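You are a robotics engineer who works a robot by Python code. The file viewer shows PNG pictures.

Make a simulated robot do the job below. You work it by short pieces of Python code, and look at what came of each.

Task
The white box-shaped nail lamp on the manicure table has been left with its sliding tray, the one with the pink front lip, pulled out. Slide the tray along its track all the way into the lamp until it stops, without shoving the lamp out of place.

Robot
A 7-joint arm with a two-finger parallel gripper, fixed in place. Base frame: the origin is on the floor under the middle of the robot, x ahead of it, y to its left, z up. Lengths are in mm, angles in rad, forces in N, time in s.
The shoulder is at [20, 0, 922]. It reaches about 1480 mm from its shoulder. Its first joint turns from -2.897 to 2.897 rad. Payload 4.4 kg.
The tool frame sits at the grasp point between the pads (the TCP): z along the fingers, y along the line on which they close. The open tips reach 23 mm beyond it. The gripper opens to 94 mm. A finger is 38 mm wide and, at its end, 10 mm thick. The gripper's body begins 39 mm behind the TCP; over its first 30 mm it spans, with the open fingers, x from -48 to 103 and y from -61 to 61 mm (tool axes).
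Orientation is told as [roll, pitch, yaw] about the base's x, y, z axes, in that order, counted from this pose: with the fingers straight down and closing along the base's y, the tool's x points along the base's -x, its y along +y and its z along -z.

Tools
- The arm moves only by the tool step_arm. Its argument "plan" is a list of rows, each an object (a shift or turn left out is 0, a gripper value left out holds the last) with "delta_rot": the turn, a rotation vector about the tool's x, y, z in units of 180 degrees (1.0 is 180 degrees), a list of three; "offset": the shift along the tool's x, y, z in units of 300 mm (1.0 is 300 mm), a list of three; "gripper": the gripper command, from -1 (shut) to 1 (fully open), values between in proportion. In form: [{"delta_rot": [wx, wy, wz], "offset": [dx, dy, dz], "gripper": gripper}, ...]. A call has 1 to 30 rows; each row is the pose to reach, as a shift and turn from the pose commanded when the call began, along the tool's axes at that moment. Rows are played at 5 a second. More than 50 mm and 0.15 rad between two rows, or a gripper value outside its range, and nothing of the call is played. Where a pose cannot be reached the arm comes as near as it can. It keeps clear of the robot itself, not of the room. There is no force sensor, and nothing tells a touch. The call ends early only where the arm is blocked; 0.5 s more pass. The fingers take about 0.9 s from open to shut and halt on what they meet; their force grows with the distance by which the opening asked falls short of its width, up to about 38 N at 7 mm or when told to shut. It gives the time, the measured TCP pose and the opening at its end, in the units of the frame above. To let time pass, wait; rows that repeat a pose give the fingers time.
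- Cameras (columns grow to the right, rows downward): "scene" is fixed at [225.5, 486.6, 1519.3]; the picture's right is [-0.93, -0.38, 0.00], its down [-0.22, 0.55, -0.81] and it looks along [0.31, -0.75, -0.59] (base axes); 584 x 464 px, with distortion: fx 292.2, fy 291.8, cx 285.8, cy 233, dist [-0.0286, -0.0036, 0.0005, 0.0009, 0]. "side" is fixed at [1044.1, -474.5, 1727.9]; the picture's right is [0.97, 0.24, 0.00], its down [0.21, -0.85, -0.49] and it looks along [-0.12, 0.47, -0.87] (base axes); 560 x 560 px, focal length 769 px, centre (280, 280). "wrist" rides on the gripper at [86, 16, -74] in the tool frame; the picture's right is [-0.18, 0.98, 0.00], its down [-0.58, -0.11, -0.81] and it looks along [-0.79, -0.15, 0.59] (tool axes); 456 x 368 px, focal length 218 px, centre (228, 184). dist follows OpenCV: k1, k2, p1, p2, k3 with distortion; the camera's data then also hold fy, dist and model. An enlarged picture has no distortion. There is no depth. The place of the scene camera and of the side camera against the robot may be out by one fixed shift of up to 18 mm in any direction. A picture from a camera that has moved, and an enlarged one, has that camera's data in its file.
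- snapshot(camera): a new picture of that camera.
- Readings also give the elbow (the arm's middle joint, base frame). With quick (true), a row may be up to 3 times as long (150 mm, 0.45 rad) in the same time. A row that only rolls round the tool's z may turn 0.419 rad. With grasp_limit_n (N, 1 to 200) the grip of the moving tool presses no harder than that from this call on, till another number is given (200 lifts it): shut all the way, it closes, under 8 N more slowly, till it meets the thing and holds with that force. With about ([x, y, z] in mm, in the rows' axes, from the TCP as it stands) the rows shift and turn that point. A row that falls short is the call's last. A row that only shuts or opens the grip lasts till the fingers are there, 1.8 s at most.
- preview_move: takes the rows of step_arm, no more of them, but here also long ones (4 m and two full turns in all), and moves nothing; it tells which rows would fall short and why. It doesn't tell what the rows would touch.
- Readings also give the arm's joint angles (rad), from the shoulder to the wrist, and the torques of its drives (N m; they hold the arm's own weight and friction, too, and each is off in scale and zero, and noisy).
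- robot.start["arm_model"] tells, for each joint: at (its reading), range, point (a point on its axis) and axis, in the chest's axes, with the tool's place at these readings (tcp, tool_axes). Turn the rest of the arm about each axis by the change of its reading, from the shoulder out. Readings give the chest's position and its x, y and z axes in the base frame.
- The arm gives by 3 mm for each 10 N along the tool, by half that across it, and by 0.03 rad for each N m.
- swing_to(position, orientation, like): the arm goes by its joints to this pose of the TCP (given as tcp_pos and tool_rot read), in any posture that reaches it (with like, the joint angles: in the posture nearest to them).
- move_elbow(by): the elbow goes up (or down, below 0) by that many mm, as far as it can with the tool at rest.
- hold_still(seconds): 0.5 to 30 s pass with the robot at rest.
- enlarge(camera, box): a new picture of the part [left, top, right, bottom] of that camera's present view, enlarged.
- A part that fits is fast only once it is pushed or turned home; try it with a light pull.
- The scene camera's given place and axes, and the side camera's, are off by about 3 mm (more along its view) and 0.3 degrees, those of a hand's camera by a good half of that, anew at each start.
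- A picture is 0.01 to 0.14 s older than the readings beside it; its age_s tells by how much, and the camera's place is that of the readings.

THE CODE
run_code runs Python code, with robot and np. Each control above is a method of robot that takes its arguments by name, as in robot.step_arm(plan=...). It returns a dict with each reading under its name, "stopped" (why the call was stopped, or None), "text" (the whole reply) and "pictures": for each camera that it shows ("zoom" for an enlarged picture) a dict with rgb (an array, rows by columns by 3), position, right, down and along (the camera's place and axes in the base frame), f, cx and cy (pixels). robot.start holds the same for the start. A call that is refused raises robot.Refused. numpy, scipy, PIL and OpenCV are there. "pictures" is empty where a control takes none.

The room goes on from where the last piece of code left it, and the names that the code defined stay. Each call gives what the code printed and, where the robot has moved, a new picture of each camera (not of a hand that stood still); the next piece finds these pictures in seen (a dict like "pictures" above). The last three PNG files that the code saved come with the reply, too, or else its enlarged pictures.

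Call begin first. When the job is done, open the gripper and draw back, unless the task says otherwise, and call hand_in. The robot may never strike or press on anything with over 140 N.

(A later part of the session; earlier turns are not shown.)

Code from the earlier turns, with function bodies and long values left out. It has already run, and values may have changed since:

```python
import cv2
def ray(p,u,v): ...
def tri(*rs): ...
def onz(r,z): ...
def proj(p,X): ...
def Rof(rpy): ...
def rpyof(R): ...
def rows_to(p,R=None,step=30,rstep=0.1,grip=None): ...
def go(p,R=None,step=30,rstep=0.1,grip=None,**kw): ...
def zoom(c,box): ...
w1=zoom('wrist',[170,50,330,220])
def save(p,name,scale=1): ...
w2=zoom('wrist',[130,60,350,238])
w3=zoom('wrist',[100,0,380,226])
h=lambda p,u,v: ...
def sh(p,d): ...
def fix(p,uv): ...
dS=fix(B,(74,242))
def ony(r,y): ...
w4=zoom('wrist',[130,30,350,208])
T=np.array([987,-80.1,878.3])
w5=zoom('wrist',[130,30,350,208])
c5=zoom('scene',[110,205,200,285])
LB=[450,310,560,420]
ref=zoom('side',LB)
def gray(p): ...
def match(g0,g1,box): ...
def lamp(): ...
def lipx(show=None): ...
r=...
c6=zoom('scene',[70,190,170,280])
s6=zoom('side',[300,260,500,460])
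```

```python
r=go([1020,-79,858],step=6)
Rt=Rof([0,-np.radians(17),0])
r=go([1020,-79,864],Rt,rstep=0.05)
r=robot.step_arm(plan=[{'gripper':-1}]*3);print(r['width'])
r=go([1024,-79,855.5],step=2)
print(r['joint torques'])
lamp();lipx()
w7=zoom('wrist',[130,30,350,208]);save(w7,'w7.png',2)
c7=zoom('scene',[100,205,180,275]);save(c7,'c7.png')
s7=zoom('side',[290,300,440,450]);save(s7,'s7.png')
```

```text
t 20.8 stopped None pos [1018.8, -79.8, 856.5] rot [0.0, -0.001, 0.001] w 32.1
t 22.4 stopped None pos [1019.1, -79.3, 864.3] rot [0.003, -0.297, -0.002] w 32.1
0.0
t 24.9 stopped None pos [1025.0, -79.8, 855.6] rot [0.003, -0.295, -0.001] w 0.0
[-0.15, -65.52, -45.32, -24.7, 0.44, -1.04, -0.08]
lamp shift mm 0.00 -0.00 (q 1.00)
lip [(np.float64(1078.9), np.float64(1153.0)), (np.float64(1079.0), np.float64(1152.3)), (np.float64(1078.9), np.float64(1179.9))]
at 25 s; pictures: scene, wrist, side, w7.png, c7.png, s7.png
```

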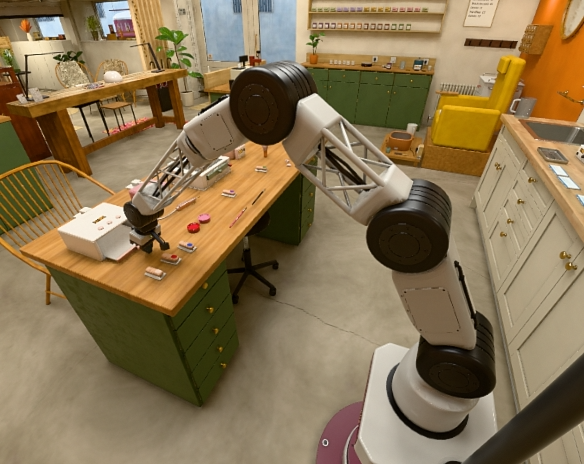

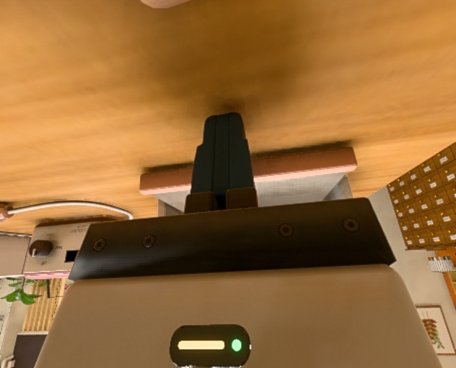

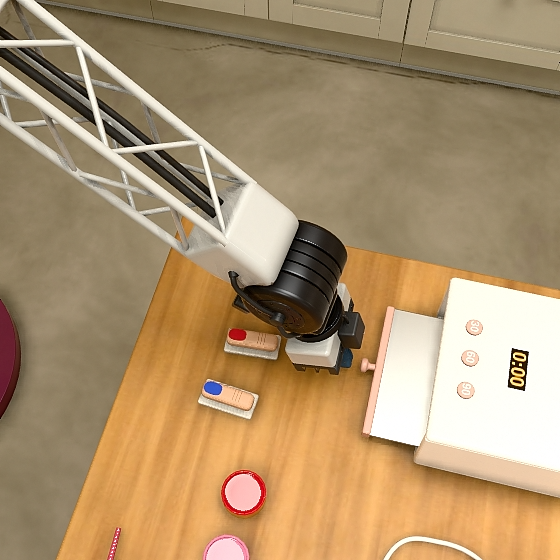

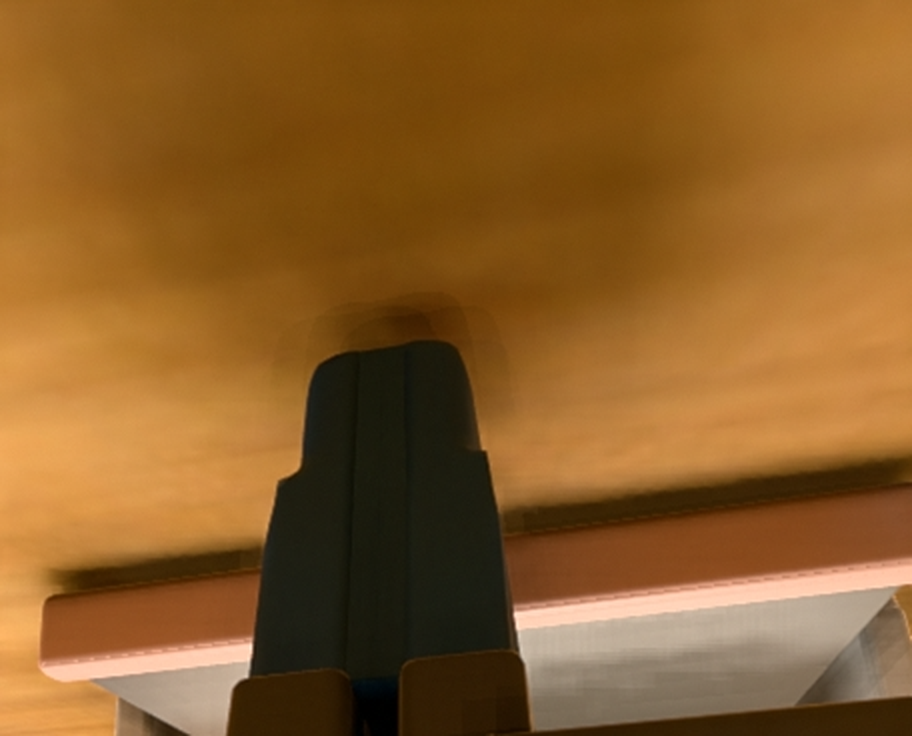

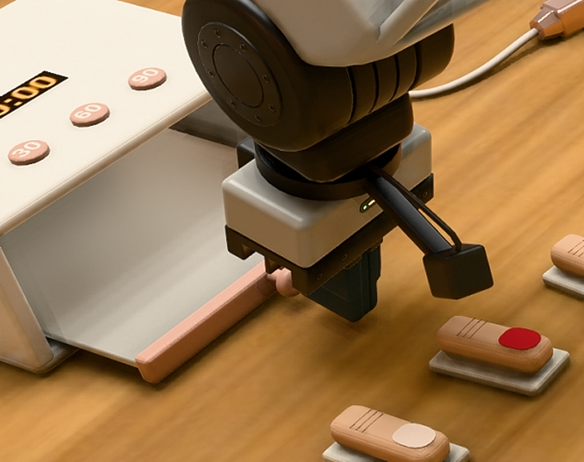

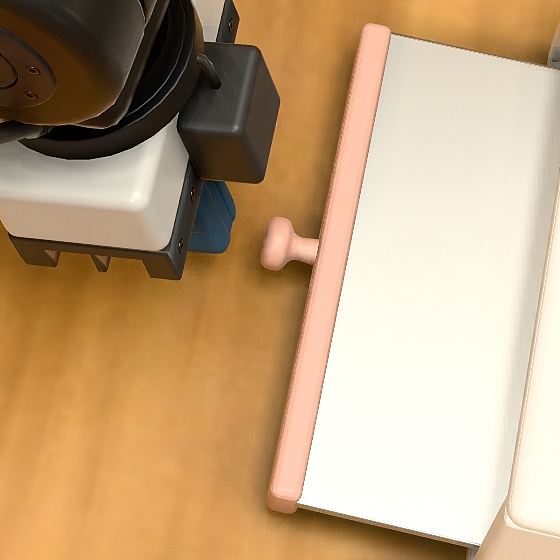

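```python
def lipx(show=None,y=-158):
    p=zoom('side',[350,370,450,470]);ps=sh(p,dS)
    xs=np.arange(1070,1160,0.1)
    uv=np.array([proj(ps,[x,y,840]) for x in xs],np.float32)
    c=cv2.remap(p['rgb'],uv[:,0][None],uv[:,1][None],cv2.INTER_LINEAR)[0].astype(float)
    pink=(c[:,0]-c[:,1]>25)&(c[:,2]/c[:,0]>0.55)&(c[:,2]/c[:,1]>0.78)
    i=np.where(pink)[0]
    x=float(xs[i[0]]) if len(i) else np.nan
    if show: save(p,show)
    return x
for x in (1038,1046,1054,1062,1070,1076):
    r=go([x,-79,855.5],step=2)
    D=lamp();lx=lipx();print('lip front %.1f  minus tcp %.1f'%(lx,lx-r['tcp_pos'][0]))
    if np.linalg.norm(D)>0.3: break
c8=zoom('scene',[80,200,160,270]);save(c8,'c8.png')
s8=zoom('side',[340,300,490,470]);save(s8,'s8.png')
```

```text
t 26.8 stopped None pos [1037.4, -80.6, 855.0] rot [0.003, -0.295, -0.001] w 0.0
lamp shift mm 0.00 -0.00 (q 1.00)
lip front 1080.9  minus tcp 43.5
t 28.2 stopped None pos [1045.8, -80.4, 854.6] rot [0.001, -0.295, -0.001] w 0.0
lamp shift mm 0.01 -0.00 (q 1.00)
lip front 1089.2  minus tcp 43.4
t 29.3 stopped None pos [1053.7, -80.5, 855.3] rot [0.001, -0.295, -0.001] w 0.0
lamp shift mm 0.01 -0.00 (q 1.00)
lip front 1096.8  minus tcp 43.1
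t 30.5 stopped None pos [1063.3, -81.6, 855.5] rot [0.003, -0.295, -0.001] w 0.0
lamp shift mm 0.01 -0.00 (q 1.00)
lip front 1105.2  minus tcp 41.9
t 31.5 stopped None pos [1069.7, -80.5, 854.6] rot [0.003, -0.295, -0.001] w 0.0
lamp shift mm 0.01 -0.00 (q 1.00)
lip front 1112.7  minus tcp 43.0
t 32.7 stopped None pos [1075.9, -80.4, 854.3] rot [0.001, -0.295, -0.001] w 0.0
lamp shift mm 0.01 -0.00 (q 1.00)
lip front 1118.7  minus tcp 42.8
at 33 s; pictures: scene, wrist, side, c8.png, s8.png
```

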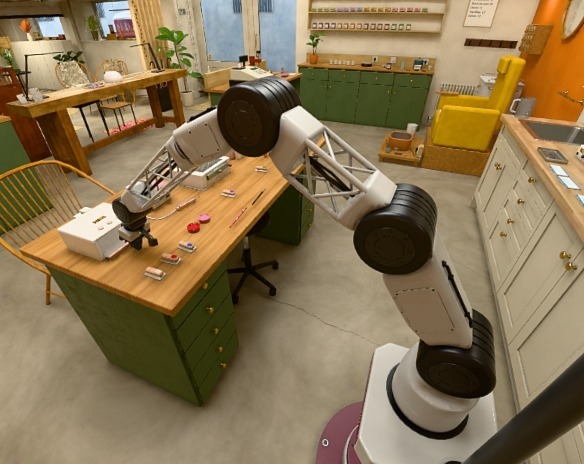

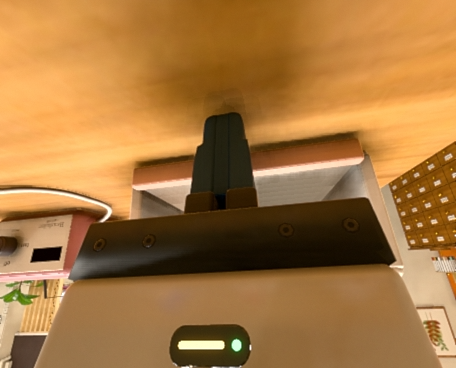

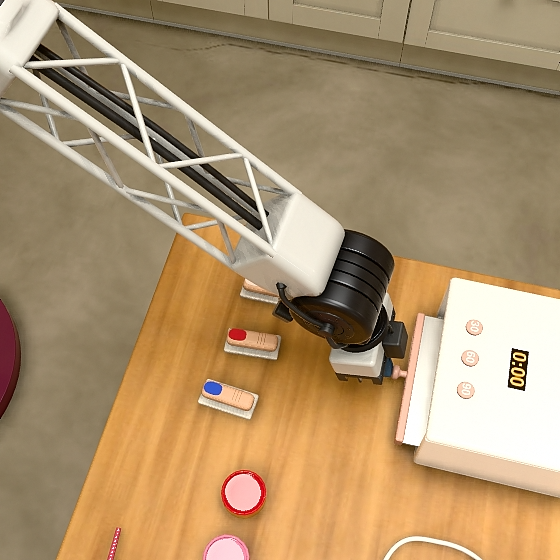

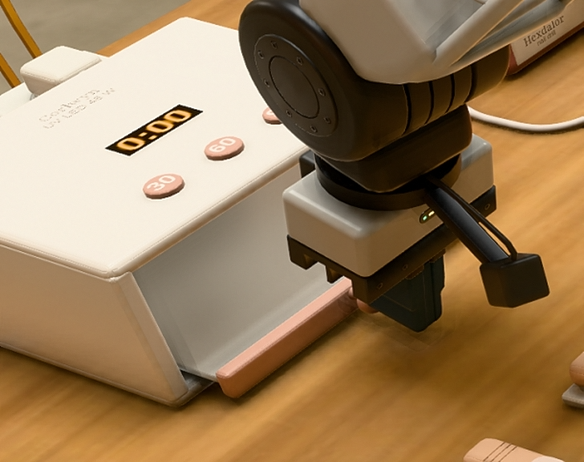

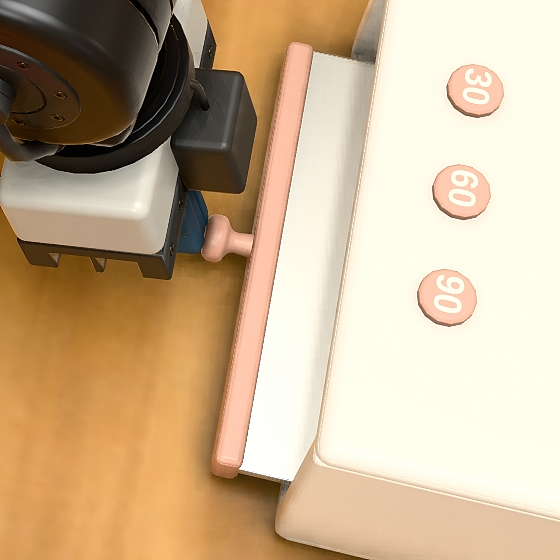

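```python
log=[]
for x in [1079,1082,1084]+list(range(1085,1096)):
    r=go([x,-79,855.5],step=1)
    D=lamp();lx=lipx();print('  cmd',x,'lip front %.1f  minus cmd %.1f'%(lx,lx-x), r['joint torques'])
    log.append((x,lx,D[0]))
    if np.linalg.norm(D)>0.12 or lx-x<40.5: break
c9=zoom('scene',[80,200,160,270]);save(c9,'c9.png')
s9=zoom('side',[340,300,490,470]);save(s9,'s9.png')
```

```text
t 33.8 stopped None pos [1079.3, -79.5, 855.6] rot [0.001, -0.295, -0.001] w 0.0
lamp shift mm 0.01 -0.00 (q 1.00)
  cmd 1079 lip front 1121.5  minus cmd 42.5 [-0.09, -68.47, -45.78, -25.14, 0.39, -0.93, -0.09]
t 34.9 stopped None pos [1083.2, -80.9, 854.1] rot [0.003, -0.295, -0.001] w 0.0
lamp shift mm 0.01 -0.00 (q 1.00)
  cmd 1082 lip front 1125.6  minus cmd 43.6 [0.19, -68.62, -46.48, -25.26, 0.4, -1.02, -0.07]
t 35.4 stopped None pos [1083.4, -81.2, 854.2] rot [0.001, -0.295, -0.001] w 0.0
lamp shift mm 0.01 -0.00 (q 1.00)
  cmd 1084 lip front 1126.2  minus cmd 42.2 [-0.39, -68.37, -46.44, -26.0, 0.35, -1.02, -0.15]
t 36.0 stopped None pos [1085.3, -79.8, 854.2] rot [0.001, -0.295, -0.001] w 0.0
lamp shift mm 0.01 -0.00 (q 1.00)
  cmd 1085 lip front 1127.7  minus cmd 42.7 [-0.2, -69.07, -47.02, -25.32, 0.32, -1.1, -0.05]
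t 36.3 stopped None pos [1086.4, -80.6, 853.5] rot [0.003, -0.295, -0.001] w 0.0
lamp shift mm 0.01 -0.00 (q 1.00)
  cmd 1086 lip front 1129.1  minus cmd 43.1 [0.07, -69.49, -46.97, -26.27, 0.47, -0.95, -0.13]
t 36.8 stopped None pos [1087.8, -81.4, 855.5] rot [0.003, -0.295, -0.001] w 0.0
lamp shift mm 0.01 -0.00 (q 1.00)
  cmd 1087 lip front 1130.1  minus cmd 43.1 [0.42, -68.9, -46.39, -25.72, 0.51, -0.92, -0.17]
t 37.3 stopped None pos [1088.0, -81.7, 855.0] rot [0.001, -0.295, -0.001] w 0.0
lamp shift mm 0.01 -0.00 (q 1.00)
  cmd 1088 lip front 1131.3  minus cmd 43.3 [-0.23, -69.49, -47.3, -25.86, 0.37, -1.0, -0.17]
t 37.8 stopped None pos [1089.6, -81.2, 855.7] rot [0.003, -0.295, -0.001] w 0.0
lamp shift mm 0.06 -0.01 (q 0.99)
  cmd 1089 lip front 1132.1  minus cmd 43.1 [0.19, -69.94, -47.53, -26.25, 0.5, -1.18, -0.11]
t 38.2 stopped None pos [1089.6, -80.9, 855.6] rot [0.004, -0.294, -0.003] w 0.0
lamp shift mm 0.11 -0.00 (q 0.99)
  cmd 1090 lip front 1132.2  minus cmd 42.2 [-0.23, -70.17, -48.32, -27.45, 0.38, -1.59, -0.15]
t 38.5 stopped None pos [1089.8, -81.7, 855.4] rot [0.004, -0.293, -0.003] w 0.0
lamp shift mm 0.74 -0.01 (q 0.99)
  cmd 1091 lip front 1132.8  minus cmd 41.8 [-0.32, -69.49, -48.45, -28.26, 0.45, -2.03, -0.25]
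at 39 s; pictures: scene, wrist, side, c9.png, s9.png
```

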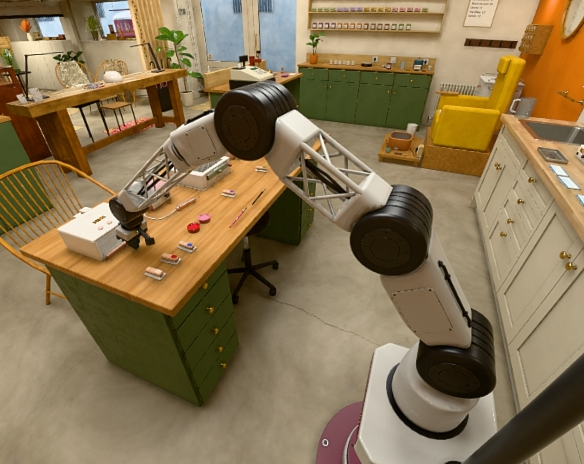

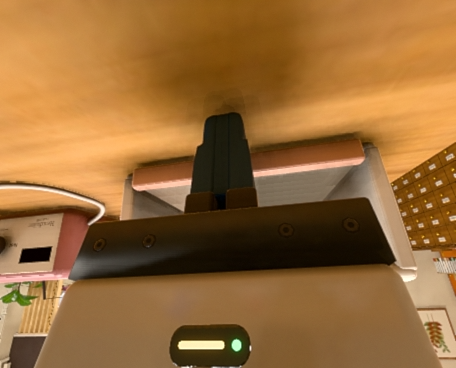

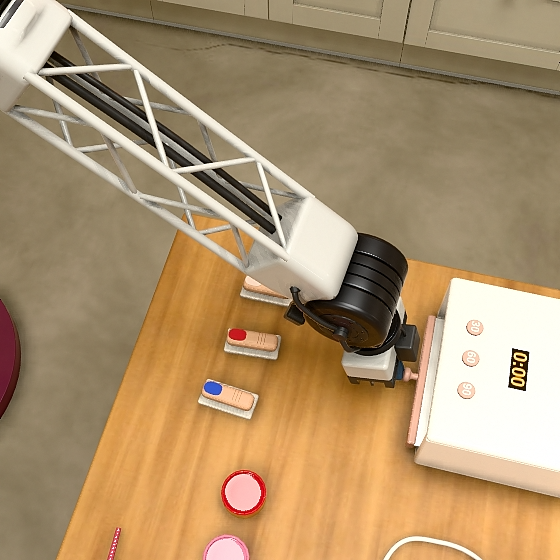

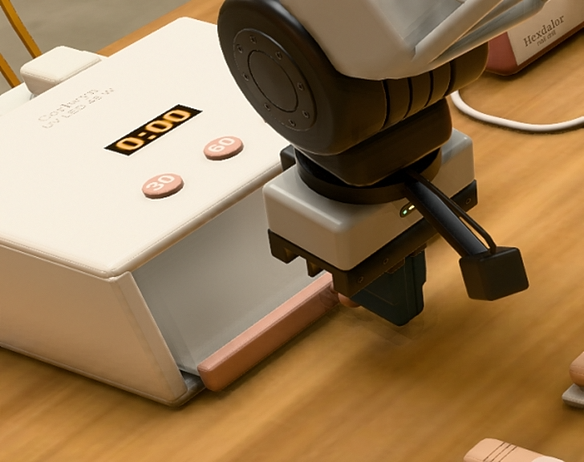

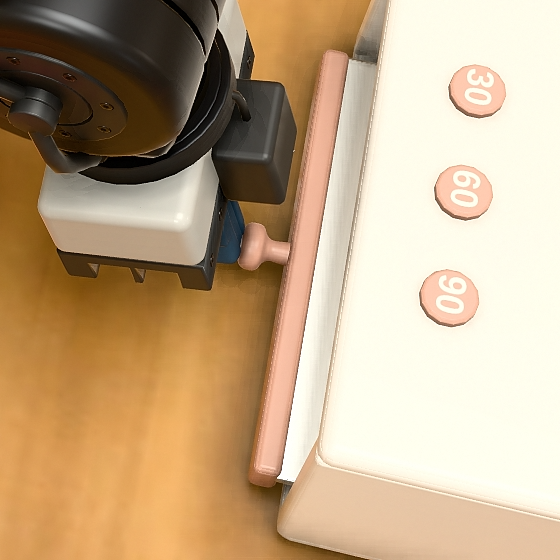

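```python
r=go([1050,-79,858],step=5)
lamp();print(lipx())
r=go([1030,-79,930],Rof([0,0,0]),step=12,rstep=0.05)
r=robot.step_arm(plan=[{'gripper':1}]*3);print(r['width'])
lamp();print(lipx())
w10=zoom('wrist',[130,70,350,248]);save(w10,'w10.png',2)
r=go([930,-79,1030],step=20)
c10=zoom('scene',[70,215,140,275]);save(c10,'c10.png')
s10=zoom('side',[370,300,490,470]);save(s10,'s10.png')
lamp();print(lipx())
```

```text
t 40.6 stopped None pos [1051.9, -81.7, 858.7] rot [0.003, -0.298, -0.002] w 0.0
lamp shift mm 0.93 0.01 (q 0.99)
1132.9999999999427
t 42.5 stopped None pos [1029.4, -80.8, 930.2] rot [0.001, 0.003, 0.0] w 0.0
94.0
lamp shift mm 0.93 0.01 (q 0.99)
1132.9999999999427
t 46.3 stopped None pos [931.5, -80.3, 1030.6] rot [0.001, 0.001, 0.0] w 94.0
lamp shift mm 0.93 0.01 (q 0.99)
1132.9999999999427
at 46 s; pictures: scene, wrist, side, w10.png, c10.png, s10.png
```

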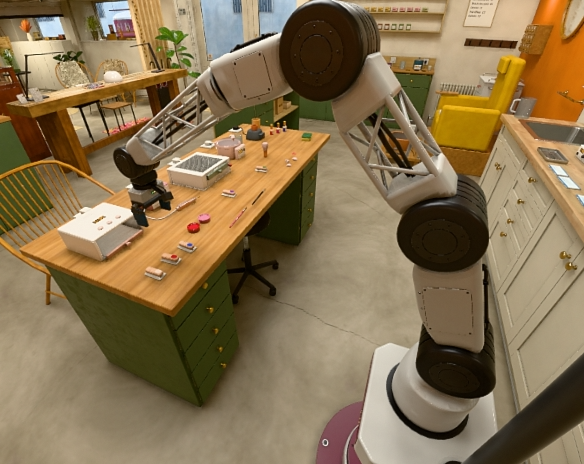

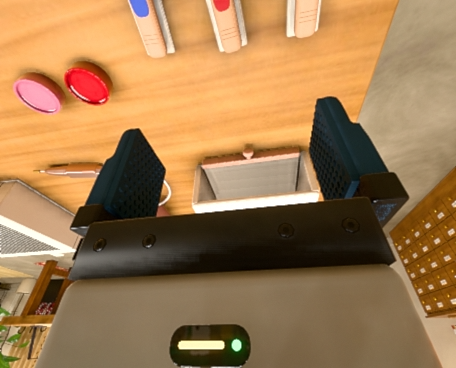

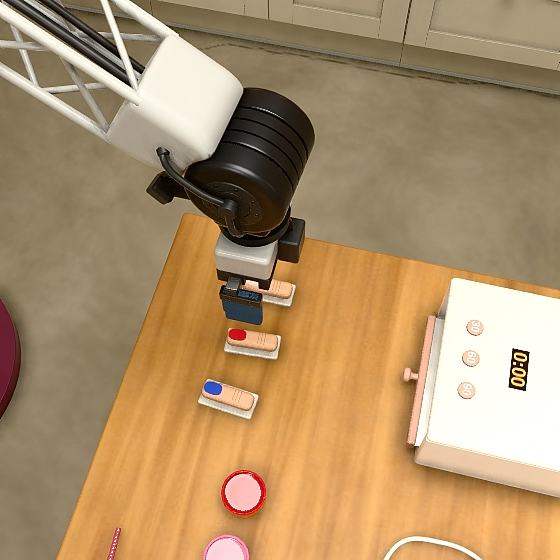

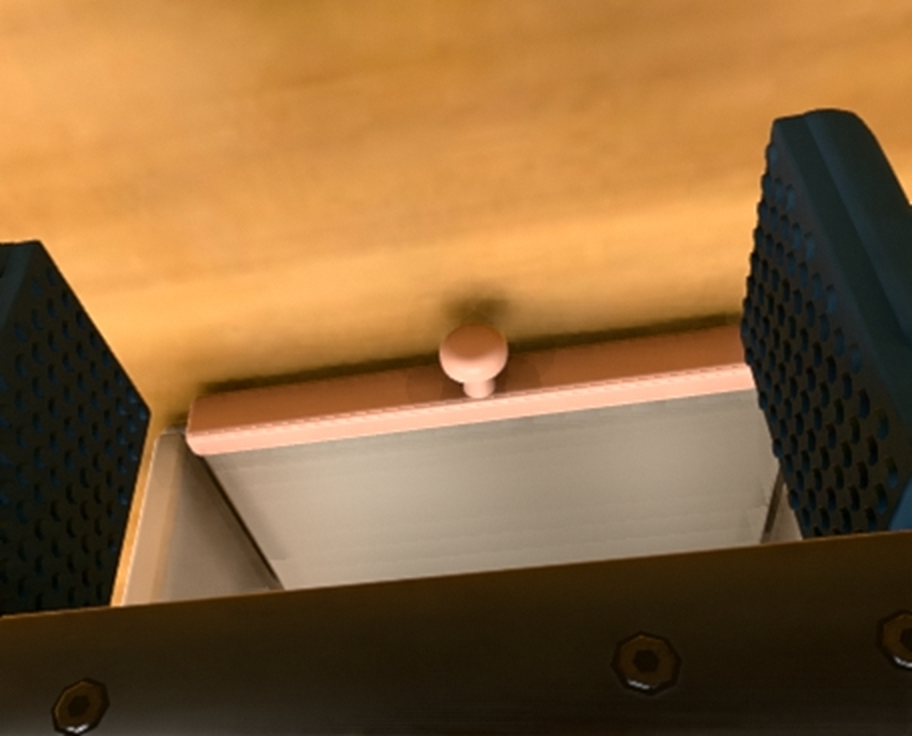

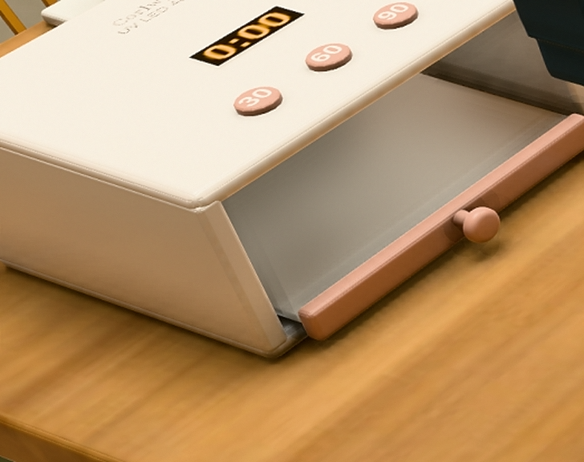

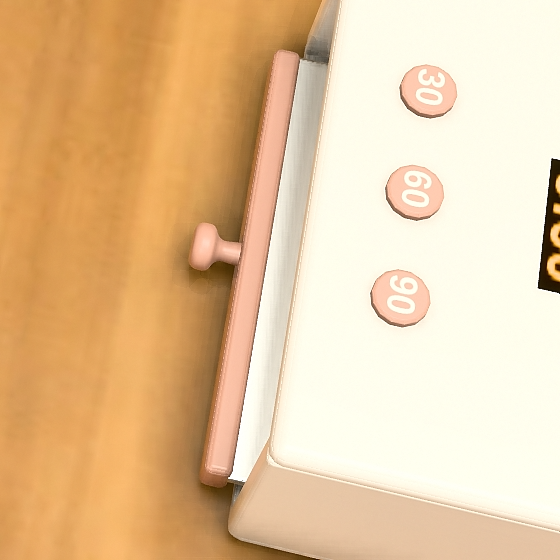

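Request:
hand_in()

```text
Handed in.
```

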